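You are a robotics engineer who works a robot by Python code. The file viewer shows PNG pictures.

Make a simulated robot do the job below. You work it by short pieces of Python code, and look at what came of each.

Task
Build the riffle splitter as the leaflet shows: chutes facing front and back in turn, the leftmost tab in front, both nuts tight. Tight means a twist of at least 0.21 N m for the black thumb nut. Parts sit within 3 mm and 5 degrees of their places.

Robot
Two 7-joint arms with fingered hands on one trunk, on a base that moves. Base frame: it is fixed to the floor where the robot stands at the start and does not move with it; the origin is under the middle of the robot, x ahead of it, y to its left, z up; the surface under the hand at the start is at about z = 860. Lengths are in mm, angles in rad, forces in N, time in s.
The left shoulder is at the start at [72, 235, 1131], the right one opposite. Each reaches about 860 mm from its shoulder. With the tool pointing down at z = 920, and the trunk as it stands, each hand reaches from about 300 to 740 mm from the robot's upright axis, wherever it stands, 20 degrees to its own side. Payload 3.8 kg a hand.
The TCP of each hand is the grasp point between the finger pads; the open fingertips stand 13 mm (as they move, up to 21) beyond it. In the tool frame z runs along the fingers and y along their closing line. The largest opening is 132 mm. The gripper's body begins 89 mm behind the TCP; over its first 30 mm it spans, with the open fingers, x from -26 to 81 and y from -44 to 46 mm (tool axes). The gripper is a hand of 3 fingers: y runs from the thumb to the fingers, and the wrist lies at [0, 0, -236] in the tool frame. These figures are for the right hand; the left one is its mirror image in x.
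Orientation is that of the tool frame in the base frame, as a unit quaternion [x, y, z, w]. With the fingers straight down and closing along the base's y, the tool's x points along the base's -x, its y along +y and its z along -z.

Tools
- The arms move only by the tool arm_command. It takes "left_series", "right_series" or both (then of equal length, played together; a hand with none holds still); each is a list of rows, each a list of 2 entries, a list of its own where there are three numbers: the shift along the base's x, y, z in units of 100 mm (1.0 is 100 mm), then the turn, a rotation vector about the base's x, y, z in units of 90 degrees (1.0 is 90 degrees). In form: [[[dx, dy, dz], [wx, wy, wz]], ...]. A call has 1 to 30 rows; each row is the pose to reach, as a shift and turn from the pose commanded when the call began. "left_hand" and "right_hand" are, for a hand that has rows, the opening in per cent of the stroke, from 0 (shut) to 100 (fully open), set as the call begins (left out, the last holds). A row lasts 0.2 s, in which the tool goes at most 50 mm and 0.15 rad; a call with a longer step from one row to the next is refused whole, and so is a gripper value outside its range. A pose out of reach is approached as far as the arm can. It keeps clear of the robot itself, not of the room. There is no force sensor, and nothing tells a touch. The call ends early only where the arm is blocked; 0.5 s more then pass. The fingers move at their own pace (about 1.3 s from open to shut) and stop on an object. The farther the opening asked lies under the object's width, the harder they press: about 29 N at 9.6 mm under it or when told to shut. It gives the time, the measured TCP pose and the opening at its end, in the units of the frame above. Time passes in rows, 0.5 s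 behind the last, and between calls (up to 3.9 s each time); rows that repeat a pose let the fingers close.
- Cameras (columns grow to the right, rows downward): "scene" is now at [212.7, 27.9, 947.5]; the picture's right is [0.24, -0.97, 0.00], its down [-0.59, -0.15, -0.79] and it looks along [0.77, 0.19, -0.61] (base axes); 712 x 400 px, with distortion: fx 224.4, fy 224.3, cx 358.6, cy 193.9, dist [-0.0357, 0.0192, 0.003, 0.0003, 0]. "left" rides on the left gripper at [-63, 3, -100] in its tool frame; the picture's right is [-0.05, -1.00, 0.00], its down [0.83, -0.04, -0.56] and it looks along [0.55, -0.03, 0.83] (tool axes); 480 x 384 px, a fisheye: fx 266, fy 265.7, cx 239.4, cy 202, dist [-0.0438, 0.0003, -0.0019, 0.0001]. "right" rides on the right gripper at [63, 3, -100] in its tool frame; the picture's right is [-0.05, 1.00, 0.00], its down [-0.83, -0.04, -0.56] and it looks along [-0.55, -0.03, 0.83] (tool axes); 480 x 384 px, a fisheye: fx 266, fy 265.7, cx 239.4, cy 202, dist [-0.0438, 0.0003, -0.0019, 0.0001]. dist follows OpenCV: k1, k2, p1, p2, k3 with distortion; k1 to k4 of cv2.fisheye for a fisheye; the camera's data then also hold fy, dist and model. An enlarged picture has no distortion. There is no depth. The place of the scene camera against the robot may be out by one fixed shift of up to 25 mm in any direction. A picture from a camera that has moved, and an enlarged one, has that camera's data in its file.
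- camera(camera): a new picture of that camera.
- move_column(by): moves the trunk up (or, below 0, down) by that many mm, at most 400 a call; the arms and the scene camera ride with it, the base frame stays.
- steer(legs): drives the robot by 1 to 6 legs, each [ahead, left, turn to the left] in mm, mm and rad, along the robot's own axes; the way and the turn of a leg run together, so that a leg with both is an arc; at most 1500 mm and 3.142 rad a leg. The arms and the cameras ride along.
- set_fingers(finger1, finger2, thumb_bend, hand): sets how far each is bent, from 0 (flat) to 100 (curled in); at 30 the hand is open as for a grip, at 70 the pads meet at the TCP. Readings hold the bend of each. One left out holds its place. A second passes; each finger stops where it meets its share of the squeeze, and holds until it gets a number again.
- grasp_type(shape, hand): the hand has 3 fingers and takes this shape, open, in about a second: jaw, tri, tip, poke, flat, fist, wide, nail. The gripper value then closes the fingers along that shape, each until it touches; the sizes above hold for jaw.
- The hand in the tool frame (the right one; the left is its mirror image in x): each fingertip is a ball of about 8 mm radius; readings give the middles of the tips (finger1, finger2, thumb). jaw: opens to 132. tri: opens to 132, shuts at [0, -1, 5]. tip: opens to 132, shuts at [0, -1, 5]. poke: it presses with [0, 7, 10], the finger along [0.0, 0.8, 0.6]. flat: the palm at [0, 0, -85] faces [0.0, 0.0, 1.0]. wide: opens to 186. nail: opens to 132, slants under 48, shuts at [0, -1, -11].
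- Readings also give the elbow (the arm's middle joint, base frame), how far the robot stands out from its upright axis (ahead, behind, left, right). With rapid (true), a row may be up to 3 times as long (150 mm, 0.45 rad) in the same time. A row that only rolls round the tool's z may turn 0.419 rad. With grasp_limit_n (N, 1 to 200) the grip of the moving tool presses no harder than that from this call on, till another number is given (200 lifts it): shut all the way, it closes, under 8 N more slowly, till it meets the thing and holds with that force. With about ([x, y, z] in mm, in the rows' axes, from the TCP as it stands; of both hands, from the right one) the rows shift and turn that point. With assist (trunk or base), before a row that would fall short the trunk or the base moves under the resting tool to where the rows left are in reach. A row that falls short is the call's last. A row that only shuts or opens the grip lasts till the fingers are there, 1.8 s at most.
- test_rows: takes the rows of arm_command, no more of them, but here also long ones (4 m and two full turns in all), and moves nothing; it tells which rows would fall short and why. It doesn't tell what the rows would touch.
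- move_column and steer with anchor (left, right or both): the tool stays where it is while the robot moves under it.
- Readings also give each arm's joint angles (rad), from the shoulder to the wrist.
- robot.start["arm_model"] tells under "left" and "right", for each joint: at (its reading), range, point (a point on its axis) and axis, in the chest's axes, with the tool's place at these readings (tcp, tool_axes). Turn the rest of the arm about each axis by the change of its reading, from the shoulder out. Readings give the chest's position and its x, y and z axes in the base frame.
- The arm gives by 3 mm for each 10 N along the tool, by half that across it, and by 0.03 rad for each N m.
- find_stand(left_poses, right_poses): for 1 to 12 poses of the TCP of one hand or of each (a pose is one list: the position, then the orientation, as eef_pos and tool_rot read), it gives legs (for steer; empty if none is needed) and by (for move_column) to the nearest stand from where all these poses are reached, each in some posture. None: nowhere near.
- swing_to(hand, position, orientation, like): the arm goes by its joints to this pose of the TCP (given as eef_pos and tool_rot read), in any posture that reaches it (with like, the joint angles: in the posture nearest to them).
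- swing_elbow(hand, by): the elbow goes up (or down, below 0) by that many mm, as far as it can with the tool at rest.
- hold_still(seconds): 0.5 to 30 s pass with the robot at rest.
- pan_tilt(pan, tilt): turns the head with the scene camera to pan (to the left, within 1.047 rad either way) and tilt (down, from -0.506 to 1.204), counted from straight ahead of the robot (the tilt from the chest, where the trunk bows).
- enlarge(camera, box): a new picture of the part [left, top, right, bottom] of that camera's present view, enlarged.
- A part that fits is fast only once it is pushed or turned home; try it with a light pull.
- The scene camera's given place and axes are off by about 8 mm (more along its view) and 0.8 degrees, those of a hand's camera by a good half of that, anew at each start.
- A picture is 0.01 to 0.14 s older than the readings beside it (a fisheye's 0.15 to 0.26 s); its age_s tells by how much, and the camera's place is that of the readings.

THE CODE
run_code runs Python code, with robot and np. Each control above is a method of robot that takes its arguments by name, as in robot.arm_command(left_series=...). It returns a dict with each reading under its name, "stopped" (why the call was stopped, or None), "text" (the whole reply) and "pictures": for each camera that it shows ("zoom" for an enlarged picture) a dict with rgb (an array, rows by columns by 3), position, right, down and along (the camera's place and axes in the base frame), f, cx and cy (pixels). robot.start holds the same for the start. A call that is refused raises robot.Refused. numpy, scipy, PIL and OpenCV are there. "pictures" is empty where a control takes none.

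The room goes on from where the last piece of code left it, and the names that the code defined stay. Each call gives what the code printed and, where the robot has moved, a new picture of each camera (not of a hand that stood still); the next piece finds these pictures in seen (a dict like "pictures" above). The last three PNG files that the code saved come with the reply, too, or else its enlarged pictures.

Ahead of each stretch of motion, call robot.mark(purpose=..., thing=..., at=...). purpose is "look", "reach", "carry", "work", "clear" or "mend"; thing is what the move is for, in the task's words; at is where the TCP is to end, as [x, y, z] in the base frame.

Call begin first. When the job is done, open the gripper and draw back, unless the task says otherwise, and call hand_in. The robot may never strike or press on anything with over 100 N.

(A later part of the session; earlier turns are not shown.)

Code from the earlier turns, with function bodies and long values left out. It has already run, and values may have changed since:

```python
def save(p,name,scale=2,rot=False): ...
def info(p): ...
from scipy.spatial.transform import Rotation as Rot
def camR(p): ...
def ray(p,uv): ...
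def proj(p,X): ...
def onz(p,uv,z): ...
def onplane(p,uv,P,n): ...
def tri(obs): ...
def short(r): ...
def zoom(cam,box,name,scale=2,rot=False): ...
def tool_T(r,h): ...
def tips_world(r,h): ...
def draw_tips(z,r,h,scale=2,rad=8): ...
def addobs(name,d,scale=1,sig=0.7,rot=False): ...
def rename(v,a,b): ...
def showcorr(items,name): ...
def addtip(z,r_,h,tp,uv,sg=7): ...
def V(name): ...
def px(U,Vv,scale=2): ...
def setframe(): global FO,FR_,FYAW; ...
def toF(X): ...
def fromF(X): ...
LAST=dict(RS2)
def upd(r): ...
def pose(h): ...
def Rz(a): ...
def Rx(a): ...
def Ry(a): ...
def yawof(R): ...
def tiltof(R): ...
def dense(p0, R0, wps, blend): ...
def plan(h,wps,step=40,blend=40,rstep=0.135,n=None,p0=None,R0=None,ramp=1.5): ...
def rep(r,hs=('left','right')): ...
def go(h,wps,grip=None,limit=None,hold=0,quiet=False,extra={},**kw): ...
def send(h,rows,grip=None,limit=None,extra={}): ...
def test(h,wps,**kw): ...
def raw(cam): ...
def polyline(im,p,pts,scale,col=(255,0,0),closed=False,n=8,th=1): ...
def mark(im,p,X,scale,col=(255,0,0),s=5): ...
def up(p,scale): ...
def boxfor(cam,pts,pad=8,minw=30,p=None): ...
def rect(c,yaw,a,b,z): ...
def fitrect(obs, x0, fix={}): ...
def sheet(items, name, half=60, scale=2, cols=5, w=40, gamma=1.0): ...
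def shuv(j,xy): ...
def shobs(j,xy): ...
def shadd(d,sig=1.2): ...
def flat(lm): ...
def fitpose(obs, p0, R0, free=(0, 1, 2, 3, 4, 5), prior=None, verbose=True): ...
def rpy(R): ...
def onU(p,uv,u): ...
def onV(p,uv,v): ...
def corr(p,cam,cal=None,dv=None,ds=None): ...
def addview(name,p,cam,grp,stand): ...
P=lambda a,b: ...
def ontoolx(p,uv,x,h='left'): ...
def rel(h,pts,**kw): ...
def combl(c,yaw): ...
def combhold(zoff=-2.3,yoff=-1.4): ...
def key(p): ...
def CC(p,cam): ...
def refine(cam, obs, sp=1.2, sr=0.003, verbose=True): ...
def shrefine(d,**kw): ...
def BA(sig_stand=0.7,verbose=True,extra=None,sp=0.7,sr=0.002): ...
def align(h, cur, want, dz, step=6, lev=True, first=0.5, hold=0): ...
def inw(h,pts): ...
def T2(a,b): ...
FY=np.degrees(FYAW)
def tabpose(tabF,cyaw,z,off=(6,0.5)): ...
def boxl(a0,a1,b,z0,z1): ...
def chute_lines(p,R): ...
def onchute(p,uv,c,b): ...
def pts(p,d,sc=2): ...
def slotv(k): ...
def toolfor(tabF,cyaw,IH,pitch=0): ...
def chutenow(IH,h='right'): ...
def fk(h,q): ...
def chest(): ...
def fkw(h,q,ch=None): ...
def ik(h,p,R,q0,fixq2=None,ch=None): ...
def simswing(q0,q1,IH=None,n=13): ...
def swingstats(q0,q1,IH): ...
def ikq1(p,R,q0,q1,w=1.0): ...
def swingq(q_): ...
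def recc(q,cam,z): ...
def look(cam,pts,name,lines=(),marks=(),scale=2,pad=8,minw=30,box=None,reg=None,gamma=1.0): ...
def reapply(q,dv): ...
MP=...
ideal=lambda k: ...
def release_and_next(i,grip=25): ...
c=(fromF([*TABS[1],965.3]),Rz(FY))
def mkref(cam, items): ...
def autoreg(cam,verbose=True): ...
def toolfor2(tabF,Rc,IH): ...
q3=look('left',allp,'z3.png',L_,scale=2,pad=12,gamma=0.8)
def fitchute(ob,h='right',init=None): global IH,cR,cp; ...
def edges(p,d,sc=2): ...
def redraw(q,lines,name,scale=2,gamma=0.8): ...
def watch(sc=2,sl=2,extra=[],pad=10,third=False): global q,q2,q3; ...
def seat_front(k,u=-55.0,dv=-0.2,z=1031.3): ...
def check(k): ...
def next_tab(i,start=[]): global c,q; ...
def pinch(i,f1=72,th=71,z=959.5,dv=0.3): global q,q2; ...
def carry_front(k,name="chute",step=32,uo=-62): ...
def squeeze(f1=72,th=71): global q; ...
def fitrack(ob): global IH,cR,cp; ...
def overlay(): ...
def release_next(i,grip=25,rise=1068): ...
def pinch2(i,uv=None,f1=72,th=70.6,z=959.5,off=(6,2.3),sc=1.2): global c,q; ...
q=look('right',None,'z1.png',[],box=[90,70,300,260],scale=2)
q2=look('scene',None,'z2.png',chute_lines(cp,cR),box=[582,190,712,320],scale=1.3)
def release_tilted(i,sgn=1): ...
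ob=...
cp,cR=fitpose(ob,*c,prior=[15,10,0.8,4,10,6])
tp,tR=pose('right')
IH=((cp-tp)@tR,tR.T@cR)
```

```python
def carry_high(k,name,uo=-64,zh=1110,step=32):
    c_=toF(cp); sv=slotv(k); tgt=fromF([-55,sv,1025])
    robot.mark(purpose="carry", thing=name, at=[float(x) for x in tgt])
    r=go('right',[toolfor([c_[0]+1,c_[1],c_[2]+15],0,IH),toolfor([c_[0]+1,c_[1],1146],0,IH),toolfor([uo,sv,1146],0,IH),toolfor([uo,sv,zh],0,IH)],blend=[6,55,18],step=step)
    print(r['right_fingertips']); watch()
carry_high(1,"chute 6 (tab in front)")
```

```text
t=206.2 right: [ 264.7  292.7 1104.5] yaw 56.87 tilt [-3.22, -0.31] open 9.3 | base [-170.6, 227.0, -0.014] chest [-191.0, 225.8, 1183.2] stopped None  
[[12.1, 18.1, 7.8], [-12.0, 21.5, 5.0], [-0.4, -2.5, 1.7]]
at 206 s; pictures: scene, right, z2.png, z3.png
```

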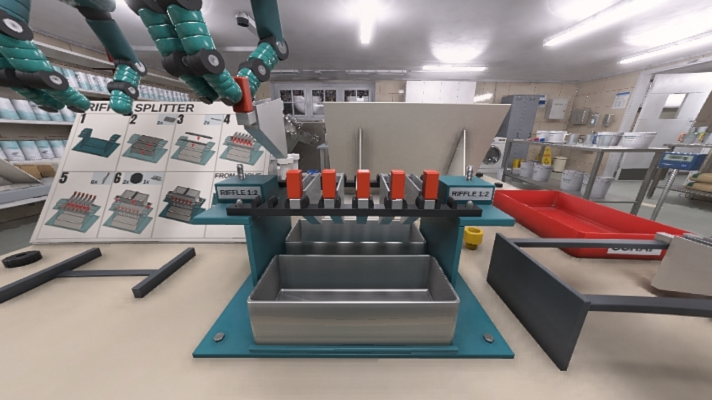

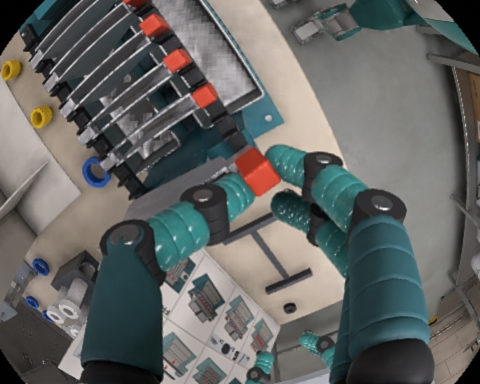

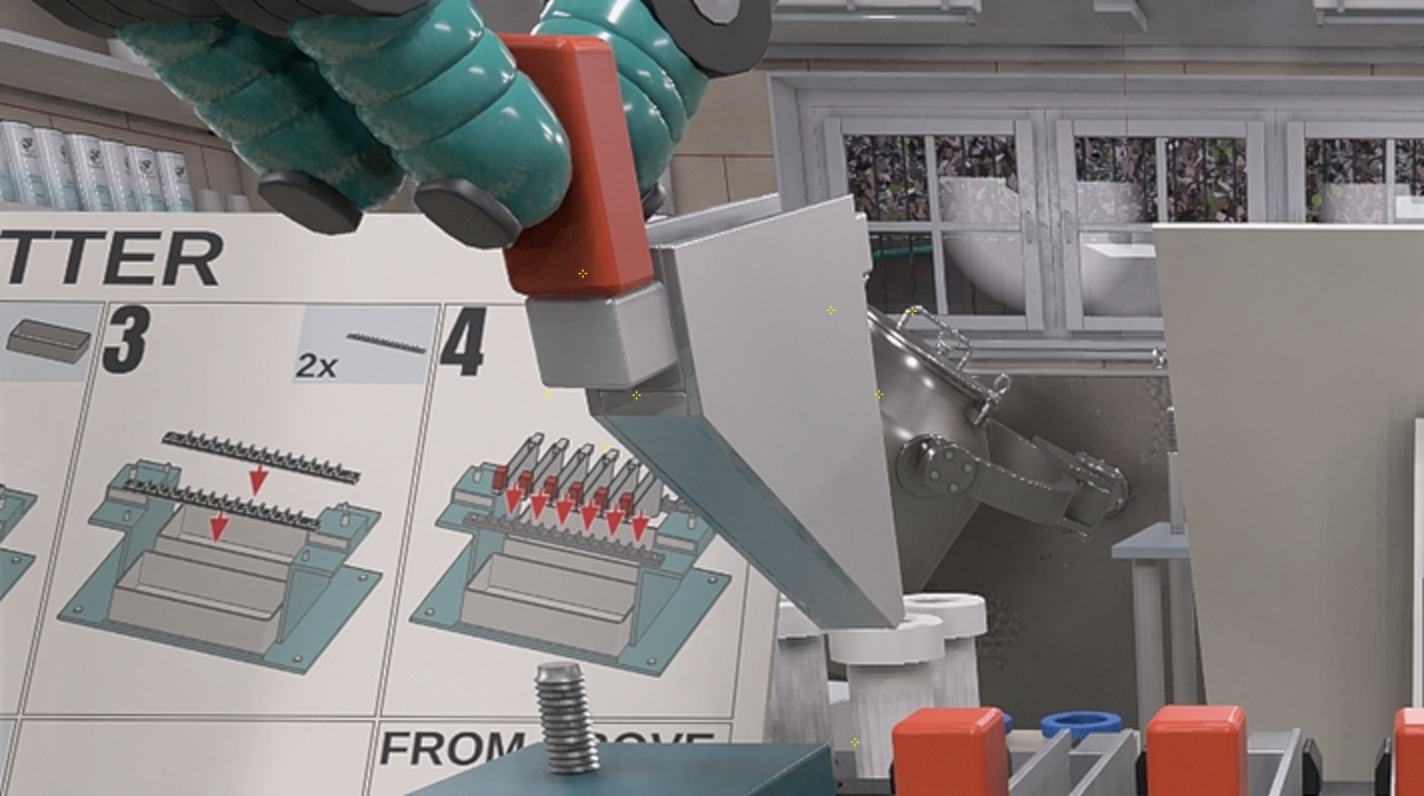

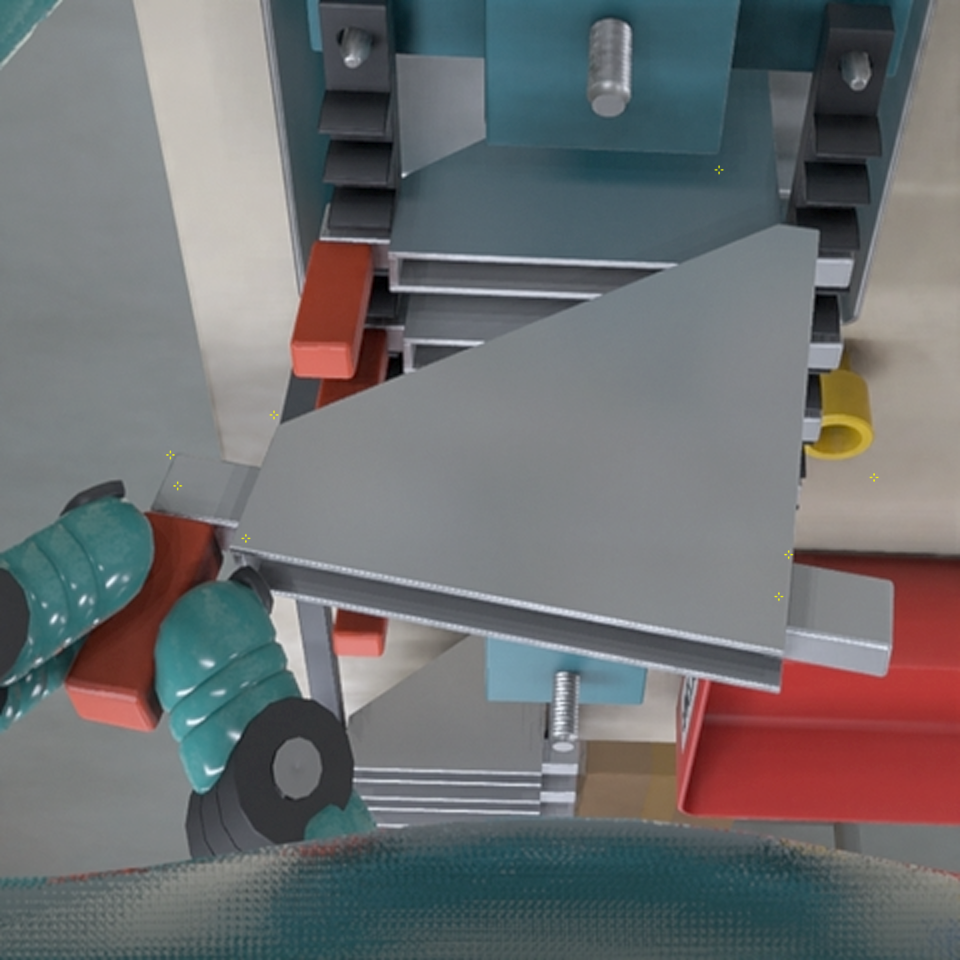

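```python
ob=pts(q2,{'nlTL':(525,297),'nlTR':(613,298),'nlBL':(543,386),'nlBR':(630,388),'pbL':(592,414),'pbR':(702,417),'pnR':(673,247),'pfR':(853,196),'pfL':(779,193),'dnL':(822,628),'dnR':(897,627)})+pts(q3,{'pbL':(281,424),'pnL':(229,550),'dnL':(779,224),'dL':(818,231),'pfL':(784,656),'pfR':(780,692),'flBL':(894,581),'flTL':(893,646),'flTR':(884,676),'nlBL':(174,453)})
fitchute(ob); overlay(); print(slotv(1))
p_,R_=toolfor([-55,slotv(1),1031],0,IH); print(tiltof(R_),yawof(R_),[toF(p_+R_@np.array(t)) for t in LAST['right_fingertips']])
wp=[toolfor([-64,slotv(1)-0.8,1100],0,IH),toolfor([-59,slotv(1)-0.5,1060],0,IH),toolfor([-55.6,slotv(1),1048],0,IH),toolfor([-55.4,slotv(1),1031.5],0,IH)]
rows=plan('right',wp,blend=4,step=12,rstep=0.07); print(len(rows), robot.test_rows(right_series=rows)['text'][:200]); print(LAST['right_joint angles'])
```

```text
res [ 0.1  0.5  0.3  0.2  0.   0.3  0.  -0.   0.1  0.4  0.2 -0.3 -0.1 -0.3  0.  -0.3 -0.6  1.5  1.1  0.7  1.5  0.4 -0.5 -0.3 -0.3  0.   0.4 -0.  -0.2  0.6 -0.3
 -0.1 -0.8 -0.7 -0.6 -0.2 -0.7 -0.4 -0.9 -0.1 -0.2  0.2]
tab [ -70.4   90.9 1108.5] rpy [0.16, -9.78, 3.58] in hand [ 8.1  8.4 -3.4]
88.715
[-12.9   0.6] 53.31383401744434 [array([ -67.6,   90.2, 1022.4]), array([ -57.6,  112.6, 1022.8]), array([ -42.8,   90.2, 1023. ])]
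10 every row is in reach
right fingertips at the last pose, as now bent (base frame): [[257.0, 289.0, 1024.0], [270.0, 310.0, 1024.0], [282.0, 286.0, 1025.0]]
[2.026, 0.408, -1.353, 1.213, 1.962, -1.658, -1.333]
at 206 s; pictures: scene, z2.png
```

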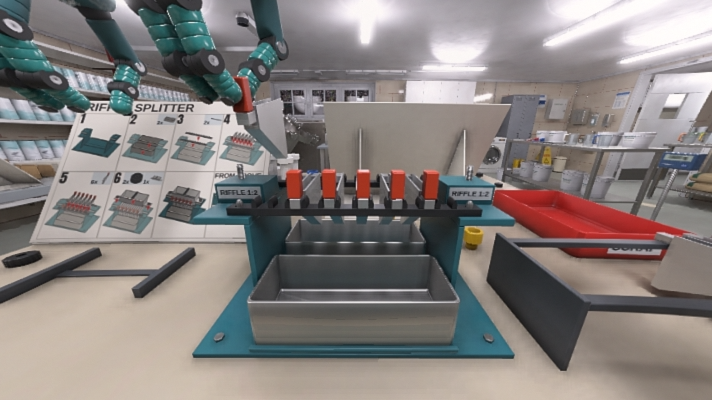

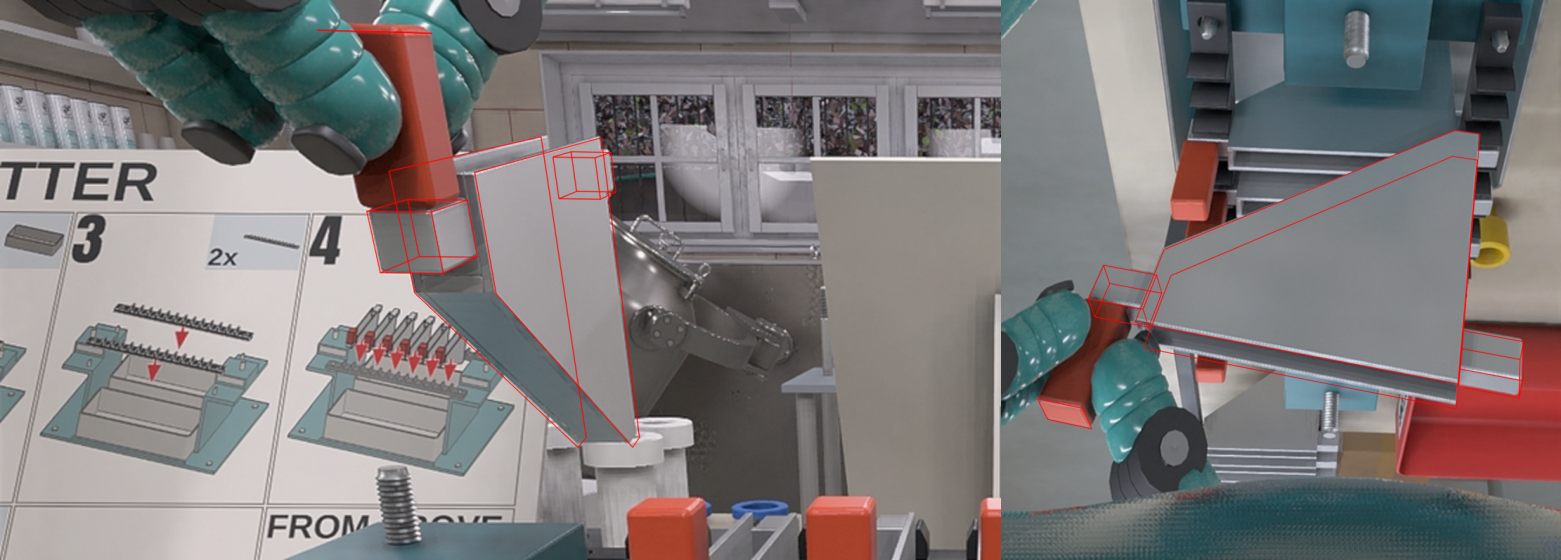

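```python
robot.mark(purpose="carry", thing="chute 6 (tab in front)", at=[float(x) for x in fromF([-55,slotv(1),1025])])
wp=[toolfor([-65,slotv(1)-1,1103],0,IH),toolfor([-59,slotv(1)-0.6,1062],0,IH),toolfor([-55.8,slotv(1)-0.2,1048],0,IH),toolfor([-55.6,slotv(1)-0.2,1031.5],0,IH)]
r=go('right',wp,blend=3,step=10,rstep=0.08); print(r['right_fingertips']); check(1)
```

```text
t=208.6 right: [ 280.5  288.1 1026.5] yaw 53.34 tilt [-12.63, 0.54] open 9.3 | base [-170.6, 227.0, -0.014] chest [-191.4, 225.7, 1183.6] stopped None  
[[12.1, 18.1, 7.8], [-12.0, 21.5, 5.0], [-0.4, -2.5, 1.7]]
at 209 s; pictures: scene, right, z1.png
```

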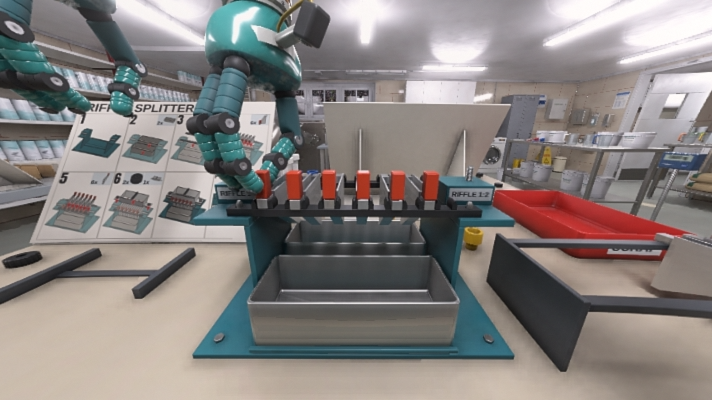

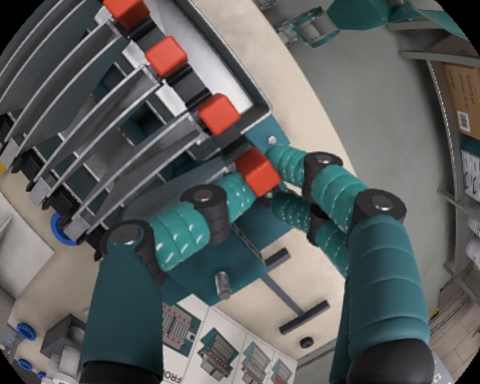

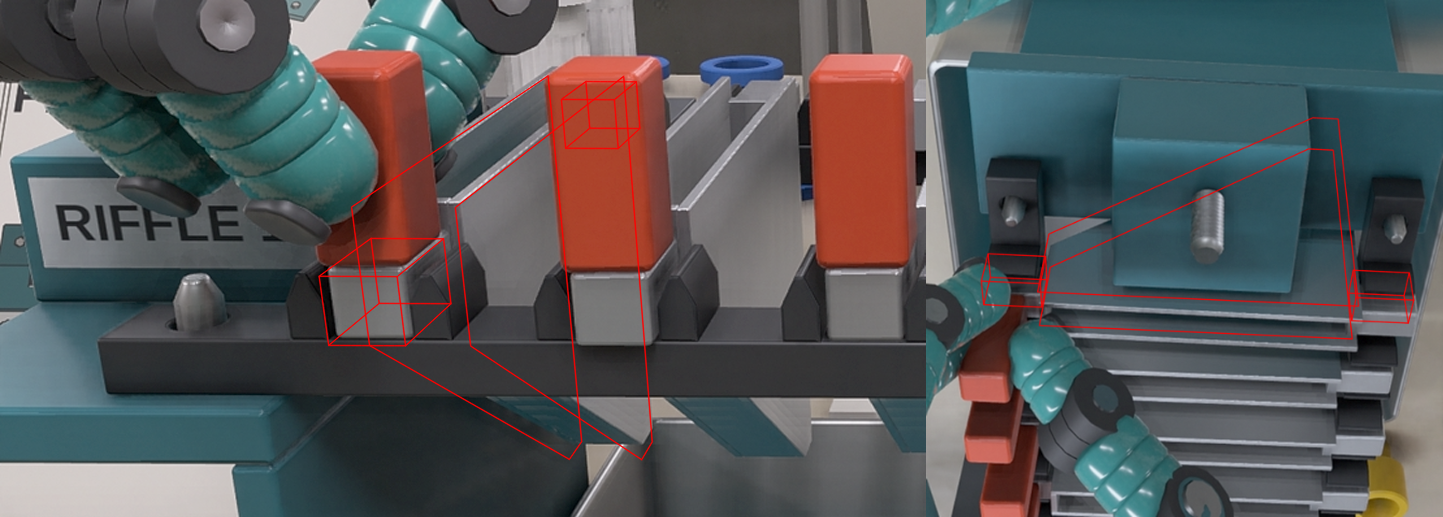

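```python
def release2(i,sgn=1):
    tp,tR=pose('right'); robot.mark(purpose="clear", thing="chute", at=[float(tp[0]),float(tp[1]),1068])
    r=upd(robot.set_fingers(finger1=59,thumb_bend=70,hand='right')); print(r['right_fingertips'],r['right_bend'])
    tp,tR=pose('right')
    return go('right',[(tp+FR_@[1.5*sgn,0,4],None),(tp+FR_@[1.5*sgn,0,40],None)],blend=2,step=25)
release2(6); r=next_tab(6); check(1)
```

```text
[[11.6, 25.5, 6.3], [-12.0, 21.5, 5.0], [0.1, -1.4, 1.2]] [59.0, 63.0, 74.0]
t=211.1 right: [ 281.5  287.4 1067.9] yaw 53.34 tilt [-12.48, 0.74] open 22.4 | base [-170.6, 227.0, -0.014] chest [-191.3, 225.8, 1183.5] stopped None  
t=214.5 right: [ 176.7 -197.7  983.4] yaw 55.69 tilt [-0.46, -0.11] open 24.4 | base [-170.6, 227.0, -0.014] chest [-187.8, 227.1, 1181.5] stopped None
at 214 s; pictures: scene, right, z2.png, z1.png
```

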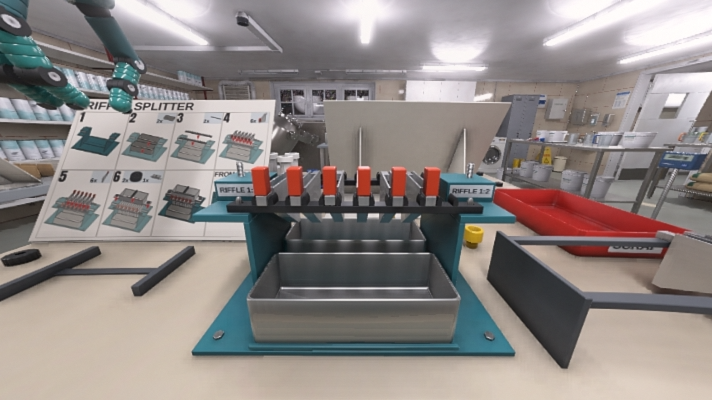

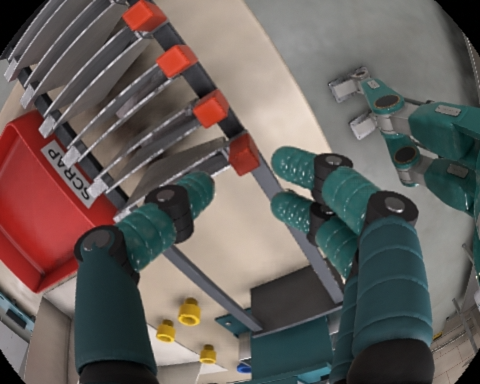

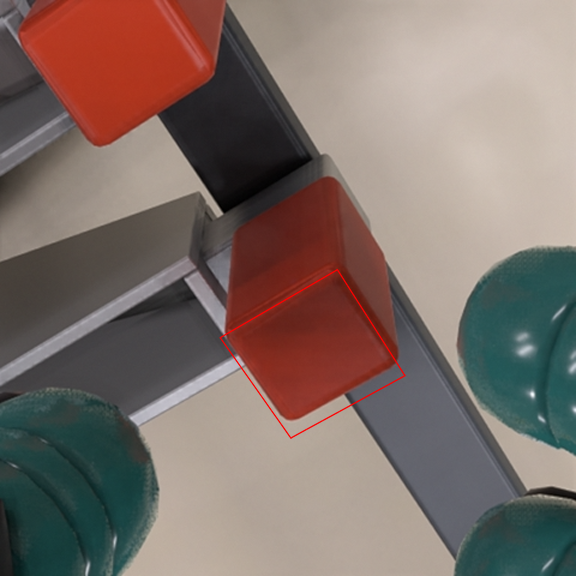

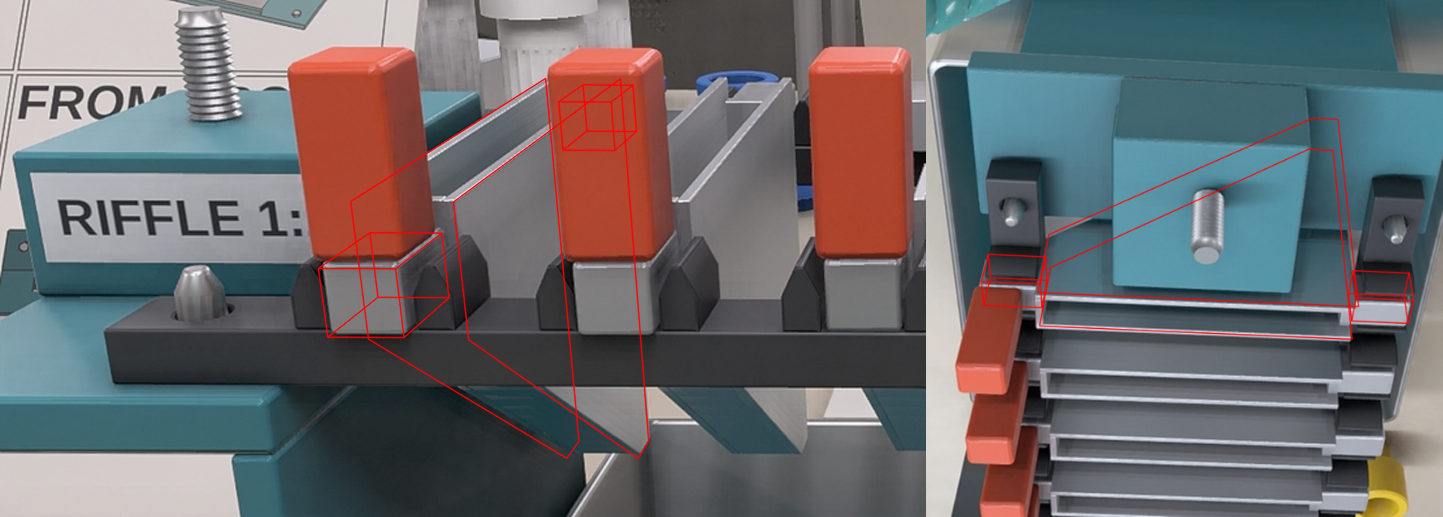

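```python
IH6=IH
r=pinch2(6,(313,344),th=71,z=961.3,off=(6,0))
```

```text
tab seen at [-105.3 -408. ] listed [-104.7 -407. ]
t=215.3 right: [ 175.  -197.6  961.2] yaw 56.56 tilt [0.19, 0.36] open 24.4 | base [-170.6, 227.0, -0.014] chest [-188.0, 226.9, 1181.5] stopped None  
t=216.5 right: [ 175.4 -197.6  962.6] yaw 56.36 tilt [0.2, 0.11] open 9.2 | base [-170.6, 227.0, -0.014] chest [-187.7, 226.9, 1181.5] stopped None  
[[12.5, 14.7, 7.5], [-12.0, 21.5, 5.0], [-0.4, -6.9, 4.3]] [65.0, 63.0, 70.0] tips apart 25.4
at 217 s; pictures: scene, right, z1.png
```

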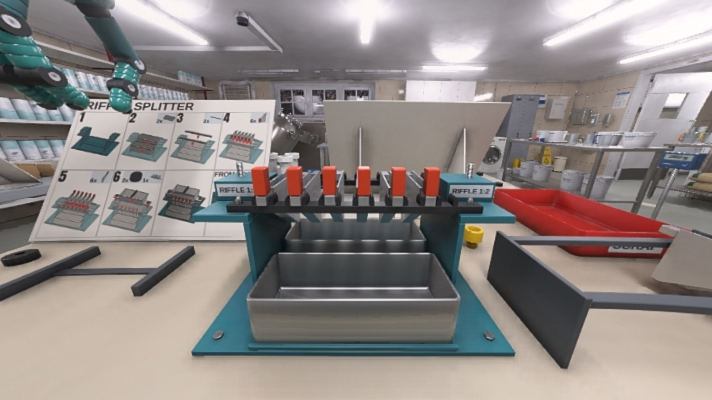

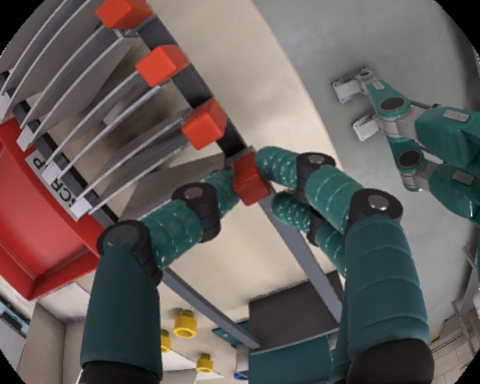

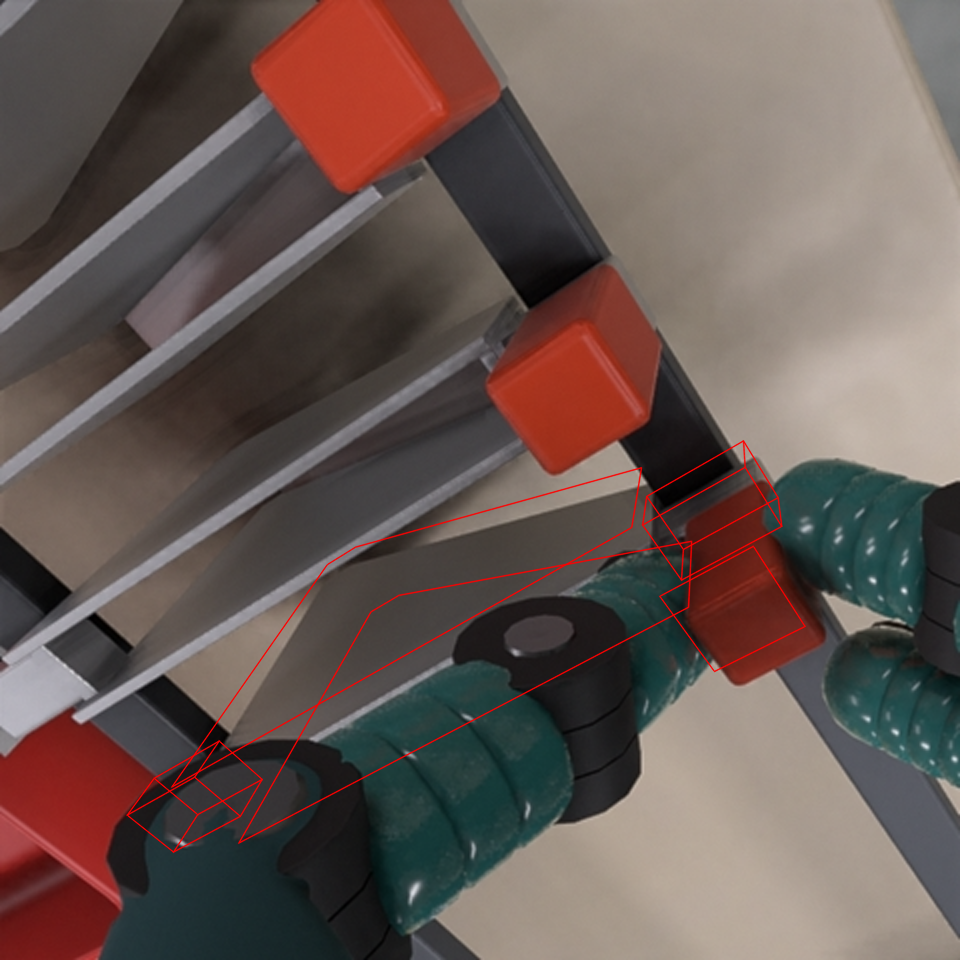

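```python
def fitrack(ob):
    global IH,cp,cR
    cp,cR=fitpose(ob,*c,prior=[15,10,0.8,4,10,6]); tp,tR=pose('right'); IH=((cp-tp)@tR,tR.T@cR); print('tab',toF(cp),'rpy',rpy(FR_.T@cR),'in hand',IH[0])
fitrack(pts(q,{'tNR':(782,549),'tNL':(829,637),'tFL':(737,689),'tFR':(683,604),'pbR':(648,487),'dnR':(358,565),'dR':(322,588)}))
from scipy.ndimage import gaussian_filter1d
def timed(poses,h='right',step=36,rstep=0.14,ramp=1.5,smooth=0):
    # poses: dense list of (p,R); gives rows with a trapezoid speed and unwrapped rotation vectors
    p0,R0=pose(h); Pp=np.array([p for p,R in poses]); Rr=Rot.from_matrix(np.array([R for p,R in poses]))
    dp=np.linalg.norm(np.diff(Pp,axis=0),axis=1); dr=(Rr[1:]*Rr[:-1].inv()).magnitude()
    cc=np.r_[0,np.cumsum(np.maximum(dp/step,dr/rstep)+1e-9)]; T=cc[-1]; N=int(np.ceil(T+ramp)); ta=N-T; vm=T/(N-ta); t=np.arange(1,N+1.)
    s=np.where(t<ta,0.5*vm/ta*t*t,np.where(t>N-ta,T-0.5*vm/ta*(N-t)**2,vm*(t-ta/2)))
    from scipy.spatial.transform import Slerp
    X=np.array([np.interp(s,cc,Pp[:,k]) for k in range(3)]).T; RR=Slerp(cc,Rr)(np.clip(s,0,T)); rows=[]; last=np.zeros(3)
    for x,Rk in zip(X,RR):
        v=(Rk*Rot.from_matrix(R0).inv()).as_rotvec(); n=np.linalg.norm(v)
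        if n>1e-6:
            v2=v*(n-2*np.pi)/n
            if np.linalg.norm(v2-last)<np.linalg.norm(v-last): v=v2
        last=v; rows.append([((x-p0)/100).round(5).tolist(),(v/(np.pi/2)).round(5).tolist()])
    return rows
def polysm(W,n=40,sig=None):
    W=np.array(W,float); D=np.vstack([np.linspace(a,b,n,endpoint=False) for a,b in zip(W[:-1],W[1:])]+[W[-1:]])
    sig=sig or n*0.22; k=int(4*sig); E=np.vstack([2*D[0]-D[k:0:-1],D,2*D[-1]-D[-2:-k-2:-1]])
    return gaussian_filter1d(E,sig,axis=0)[k:-k]
def mixIH(a,b,t): return a[0]*(1-t)+b[0]*t,(Rot.from_rotvec((Rot.from_matrix(b[1])*Rot.from_matrix(a[1]).inv()).as_rotvec()*t)).as_matrix()@a[1]
def back_rows(k,IHf,uo=66,zh=1116):
    tp,tR=pose('right'); c_=toF(cp); sv=slotv(k); IH0=(IH[0],tR.T@Rz(FY))
    W=[[c_[0],c_[1],c_[2],0,0],[c_[0]+1,c_[1],c_[2]+45,0,0.6],[c_[0]+2,c_[1],1095,0,1],[c_[0]+12,c_[1]+50,1146,-25,1],[0.5*(c_[0]+uo)+12,0.5*(c_[1]+sv)+10,1148,-95,1],[uo,sv-12,1146,-168,1],[uo,sv,zh+10,-180,1],[uo,sv,zh,-180,1]]
    D=polysm(W); return timed([toolfor(d[:3],d[3],mixIH(IH0,IHf,d[4])) for d in D],step=40,rstep=0.145,ramp=1.5)
IHf=mixIH(IH,IH6,0.7); rows=back_rows(2,IHf); print(len(rows)); print(np.array(rows).reshape(-1,6).round(2))
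print(robot.test_rows(right_series=rows[:30])['text'])
```

```text
res [-0.8 -0.5  0.1 -0.1  0.8  0.  -0.3  0.1  0.5  0.7 -0.8 -0.8  0.5  0.6 -0.1  0.3  0.1  0.2 -0.4 -0.1]
tab [-107.  -405.4  965.4] rpy [0.56, -2.1, -0.31] in hand [ 4.5  1.8 -2.8]
27
[[ 0.  -0.   0.1  0.   0.  -0. ]
 [ 0.  -0.   0.3  0.   0.1 -0. ]
 [ 0.1 -0.   0.7  0.   0.1 -0. ]
 [ 0.1  0.   1.1  0.   0.1 -0. ]
 [ 0.1  0.1  1.4  0.   0.1 -0.1]
 [ 0.2  0.3  1.6  0.   0.1 -0.2]
 [ 0.2  0.5  1.7  0.   0.1 -0.3]
 [ 0.3  0.7  1.8  0.   0.1 -0.4]
 [ 0.5  0.9  1.8  0.   0.1 -0.5]
 [ 0.6  1.1  1.8  0.1  0.1 -0.6]
 [ 0.7  1.3  1.8  0.1  0.1 -0.7]
 [ 0.8  1.5  1.8  0.1  0.1 -0.8]
 [ 0.9  1.7  1.8  0.1  0.1 -0.8]
 [ 1.   1.9  1.8  0.1  0.1 -0.9]
 [ 1.1  2.2  1.8  0.1  0.1 -1. ]
 [ 1.2  2.4  1.8  0.1  0.1 -1.1]
 [ 1.3  2.6  1.8  0.1  0.1 -1.2]
 [ 1.4  2.9  1.8  0.1  0.1 -1.3]
 [ 1.5  3.1  1.8  0.1  0.1 -1.4]
 [ 1.6  3.4  1.8  0.1  0.1 -1.5]
 [ 1.7  3.6  1.8  0.1  0.1 -1.6]
 [ 1.8  3.9  1.8  0.1  0.  -1.7]
 [ 1.9  4.1  1.8  0.1  0.  -1.8]
 [ 2.   4.3  1.8  0.2  0.  -1.9]
 [ 2.   4.5  1.7  0.2  0.  -1.9]
 [ 2.   4.5  1.6  0.2  0.  -2. ]
 [ 2.   4.5  1.5  0.2 -0.  -2. ]]
every row is in reach
right fingertips at the last pose, as now bent (base frame): [[400.0, 259.0, 1105.0], [390.0, 236.0, 1105.0], [375.0, 262.0, 1104.0]]
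at 217 s; pictures: scene
```

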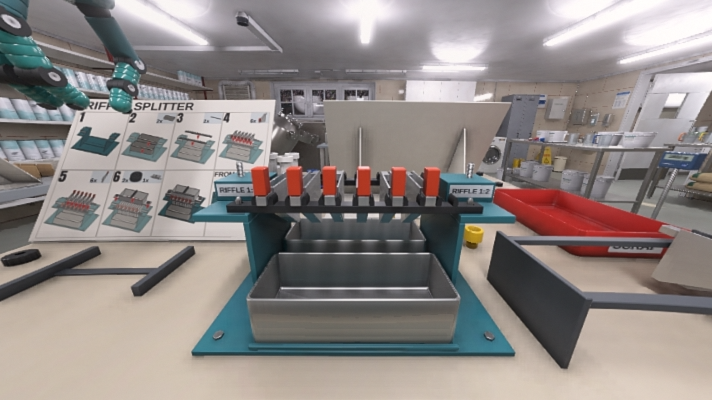

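```python
def carry_back(k,name,IHf,uo=66,zh=1125):
    global IH
    rows=back_rows(k,IHf,uo,zh)
    robot.mark(purpose="carry", thing=name, at=[float(x) for x in fromF([55,slotv(k),1025])])
    r=send('right',rows); rep(r,('right',)); print(len(rows),r['right_fingertips'],r['right_joint angles']); IH=IHf; watch()
carry_back(2,"chute 7 (tab at the back)",IHf)
```

```text
t=222.3 right: [ 380.5  259.8 1116.2] yaw -125.64 tilt [9.81, -0.35] open 9.1 | base [-170.6, 227.0, -0.014] chest [-190.5, 225.9, 1182.3] stopped None  
27 [[11.9, 17.4, 7.3], [-12.0, 21.5, 5.0], [0.4, -3.3, 2.1]] [2.159, 0.393, -1.686, 0.949, 2.032, -1.443, 1.546]
at 222 s; pictures: scene, right, z2.png, z3.png
```

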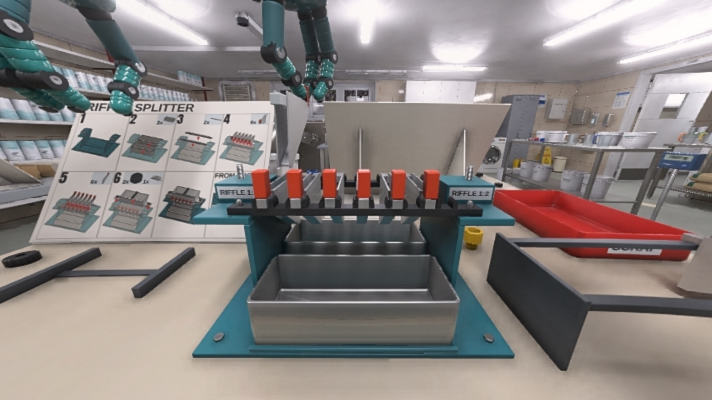

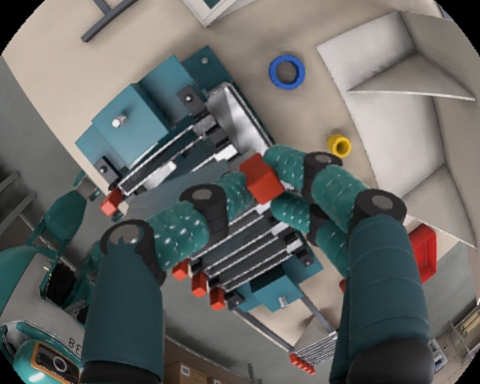

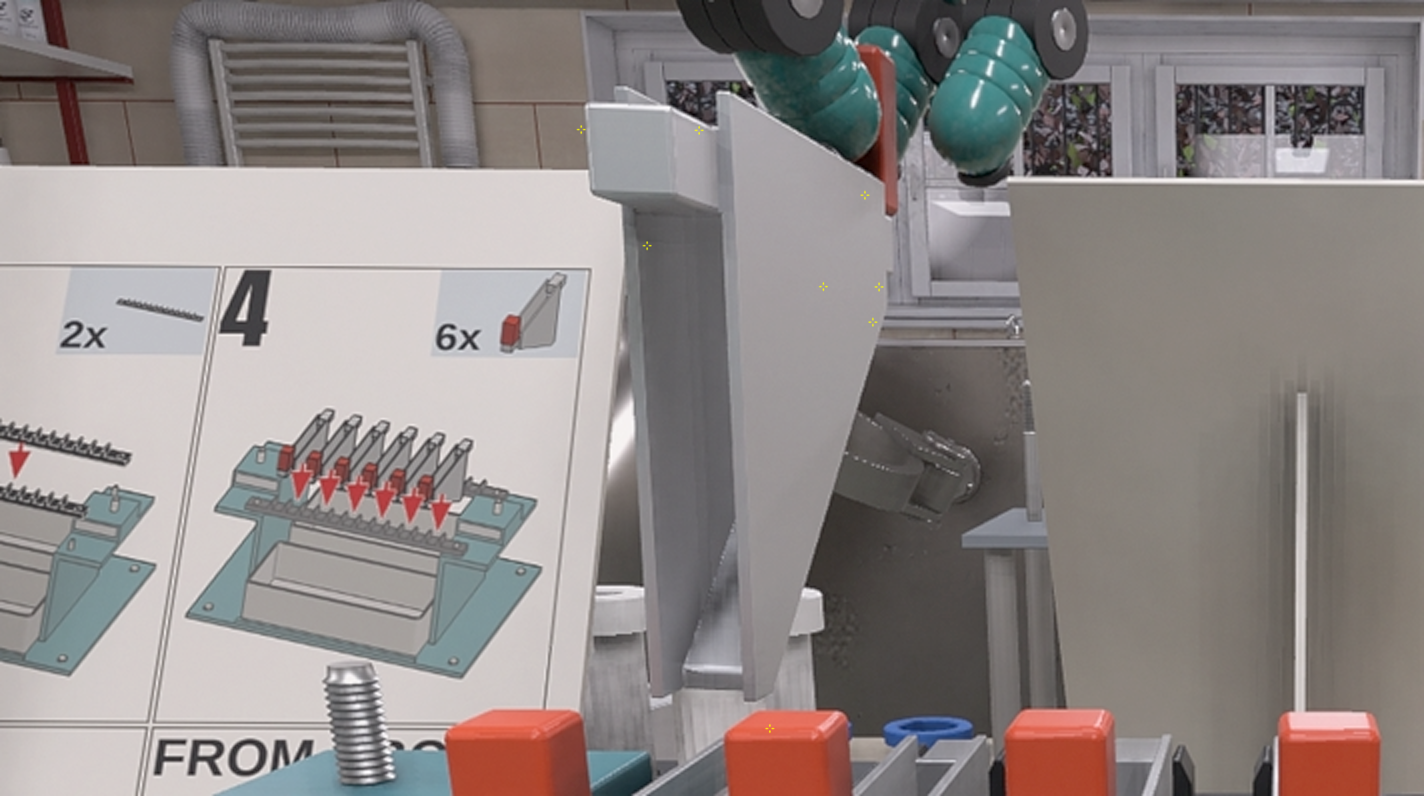

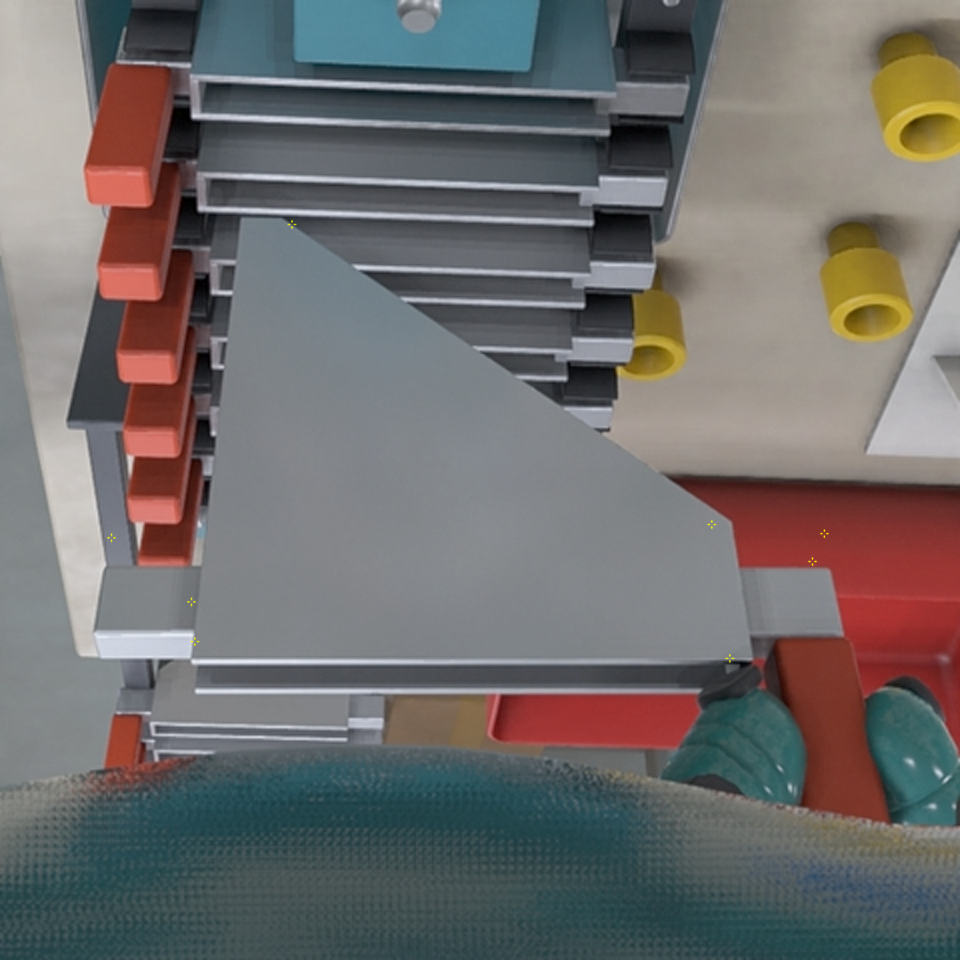

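```python
ob=pts(q2,{'flTR':(586,104),'flTL':(668,106),'flBR':(592,192),'flBL':(676,194),'pfR':(615,87),'pfL':(730,91),'dR':(651,697),'dL':(755,699),'pnL':(884,184),'pbL':(886,312)})+pts(q3,{'dR':(240,216),'dnR':(282,217),'pbR':(731,521),'pnR':(752,664),'pfR':(192,663),'pfL':(195,693),'flBR':(105,567),'flTR':(94,632),'flTL':(98,657),'nlBR':(830,568)})
fitchute(ob); overlay(); print(slotv(2),{k:toF(cp+cR@np.array(MP[k])) for k in ('dL','dR','pbL','pbR')})
def gaplines(k,z=1010.6): return [[fromF([-44,slotv(k)+s,z]),fromF([43.6,slotv(k)+s,z])] for s in (-8.93,8.93)]
g=look('scene',np.vstack(gaplines(2)+[[cp+cR@np.array(MP['dL']),cp+cR@np.array(MP['dR'])]]),'z1.png',gaplines(2)+gaplines(4),scale=2,pad=10,gamma=0.8)
```

```text
res [-0.8 -0.3 -0.2 -0.9 -0.6 -0.1 -0.2 -0.4 -0.9 -0.6 -0.5 -0.9 -0.   0.2  0.5 -0.2 -0.8 -1.1 -1.  -1.2  0.7  0.5  0.7  0.7  0.9  0.2  0.9  0.5  0.7  0.3  0.1
  0.4  0.8  0.   0.4  0.   0.4  0.3  0.8  0.4]
tab [  68.9   70.4 1123.9] rpy [-2.1, -1.32, -179.52] in hand [ 4.3 10.4 -5.9]
72.685 {'dL': array([ -32.1,   66. , 1030. ]), 'dR': array([ -32.2,   80.2, 1030.6]), 'pbL': array([  57. ,   64.7, 1082.7]), 'pbR': array([  56.9,   78.9, 1083.2])}
at 222 s; pictures: z2.png, z1.png
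```

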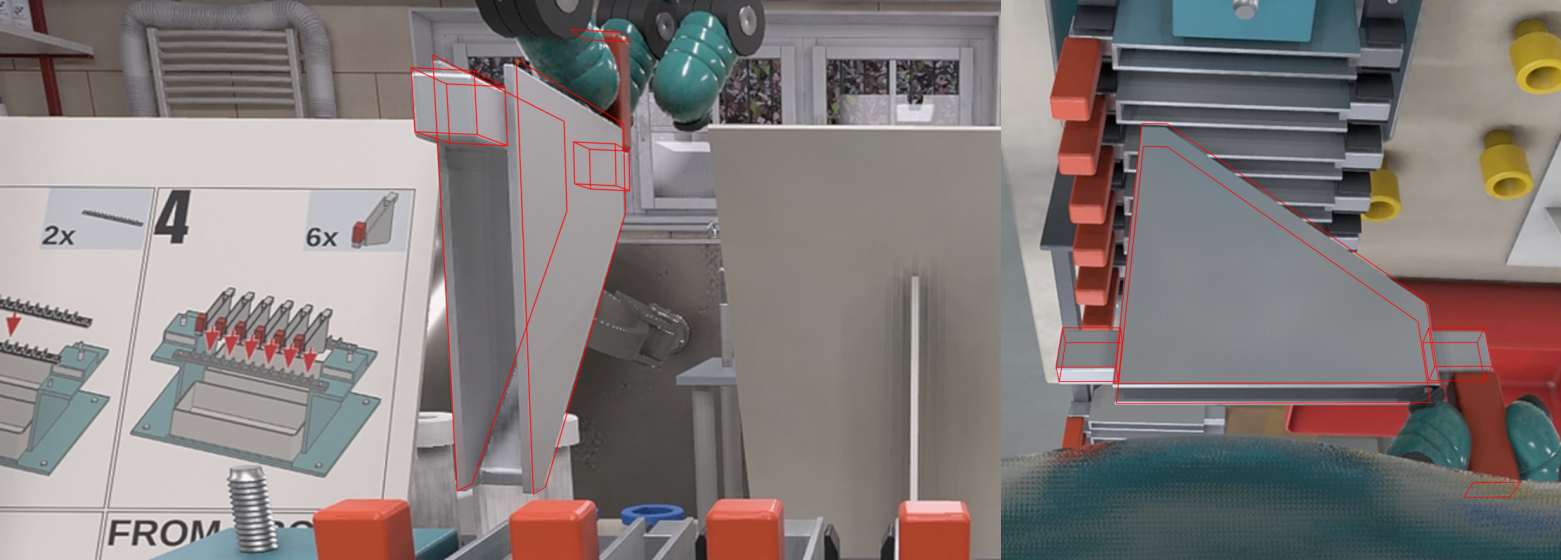

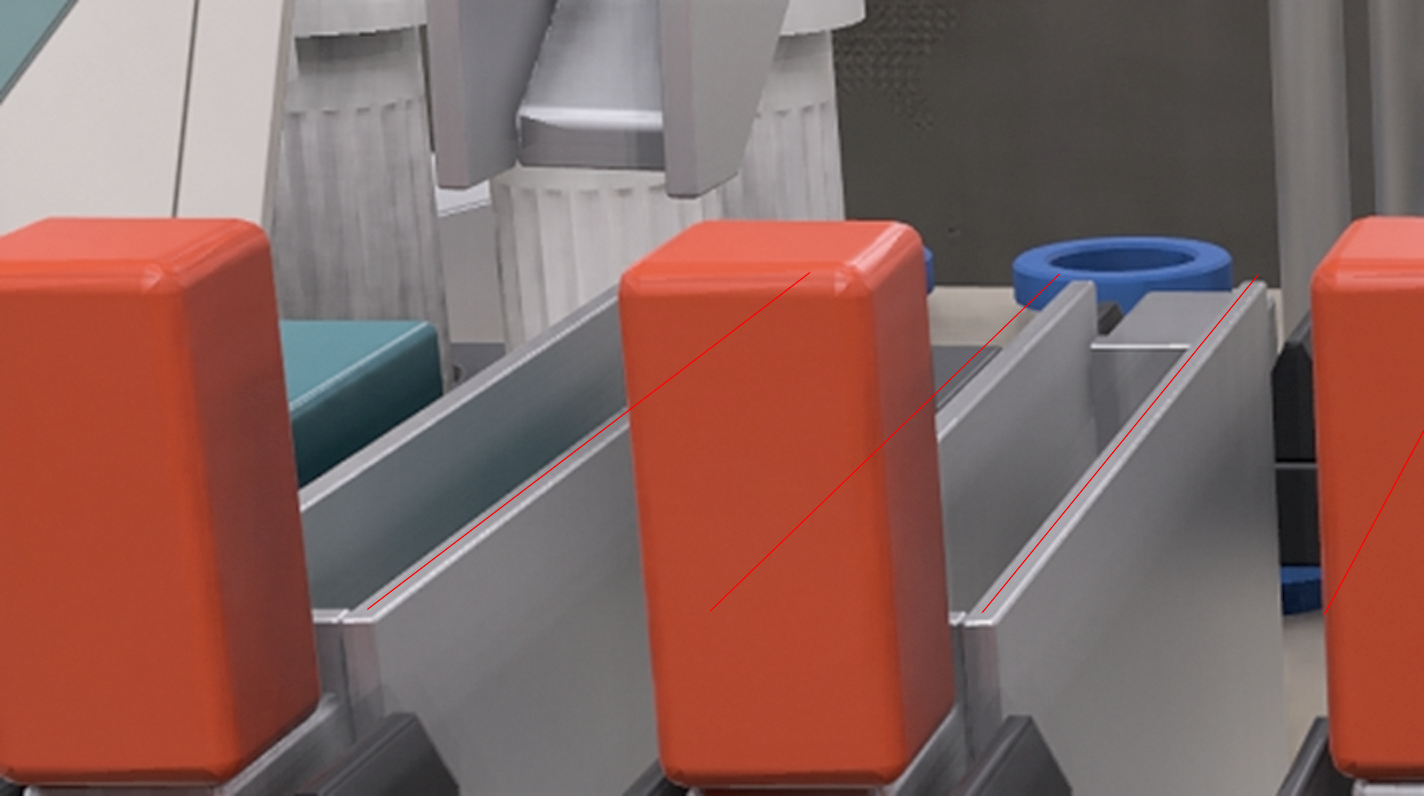

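```python
print(onU(g,px(438,187,2),-32.2),onU(g,px(699,197,2),-32.1), [onU(g,px(*u,2),-44) for u in ((374,620),(996,624))])
r=go('right',[toolfor([64,slotv(2)-0.5,1111],180,IH)],step=10,rstep=0.04)
def gapview(k,name='z1.png'):
    global g
    autoreg('scene',False); cn=chutenow(IH); d=[cn[0]+cn[1]@np.array(MP[m]) for m in ('dL','dR','pfL','pfR')]
    L_=gaplines(k); tops=[[fromF([toF(d[0])[0],slotv(k)+s,z]) for z in (1010.6,1040)] for s in (-8.93,8.93)]
    g=look('scene',np.vstack(L_+[d[:2]]),name,L_+tops+[[d[0],d[2]],[d[1],d[3]]],scale=2,pad=10,gamma=0.8)
gapview(2); watch()
```

```text
[ -32.1   80.  1030.7] [ -32.    66.1 1030.2] [array([ -43.9,   81.3, 1010. ]), array([ -43.9,   48.9, 1009.9])]
t=223.2 right: [ 375.2  260.3 1104. ] yaw -125.74 tilt [10.58, -2.4] open 9.1 | base [-170.6, 227.0, -0.014] chest [-190.6, 226.0, 1182.3] stopped None
at 223 s; pictures: scene, right, z1.png, z2.png, z3.png
```

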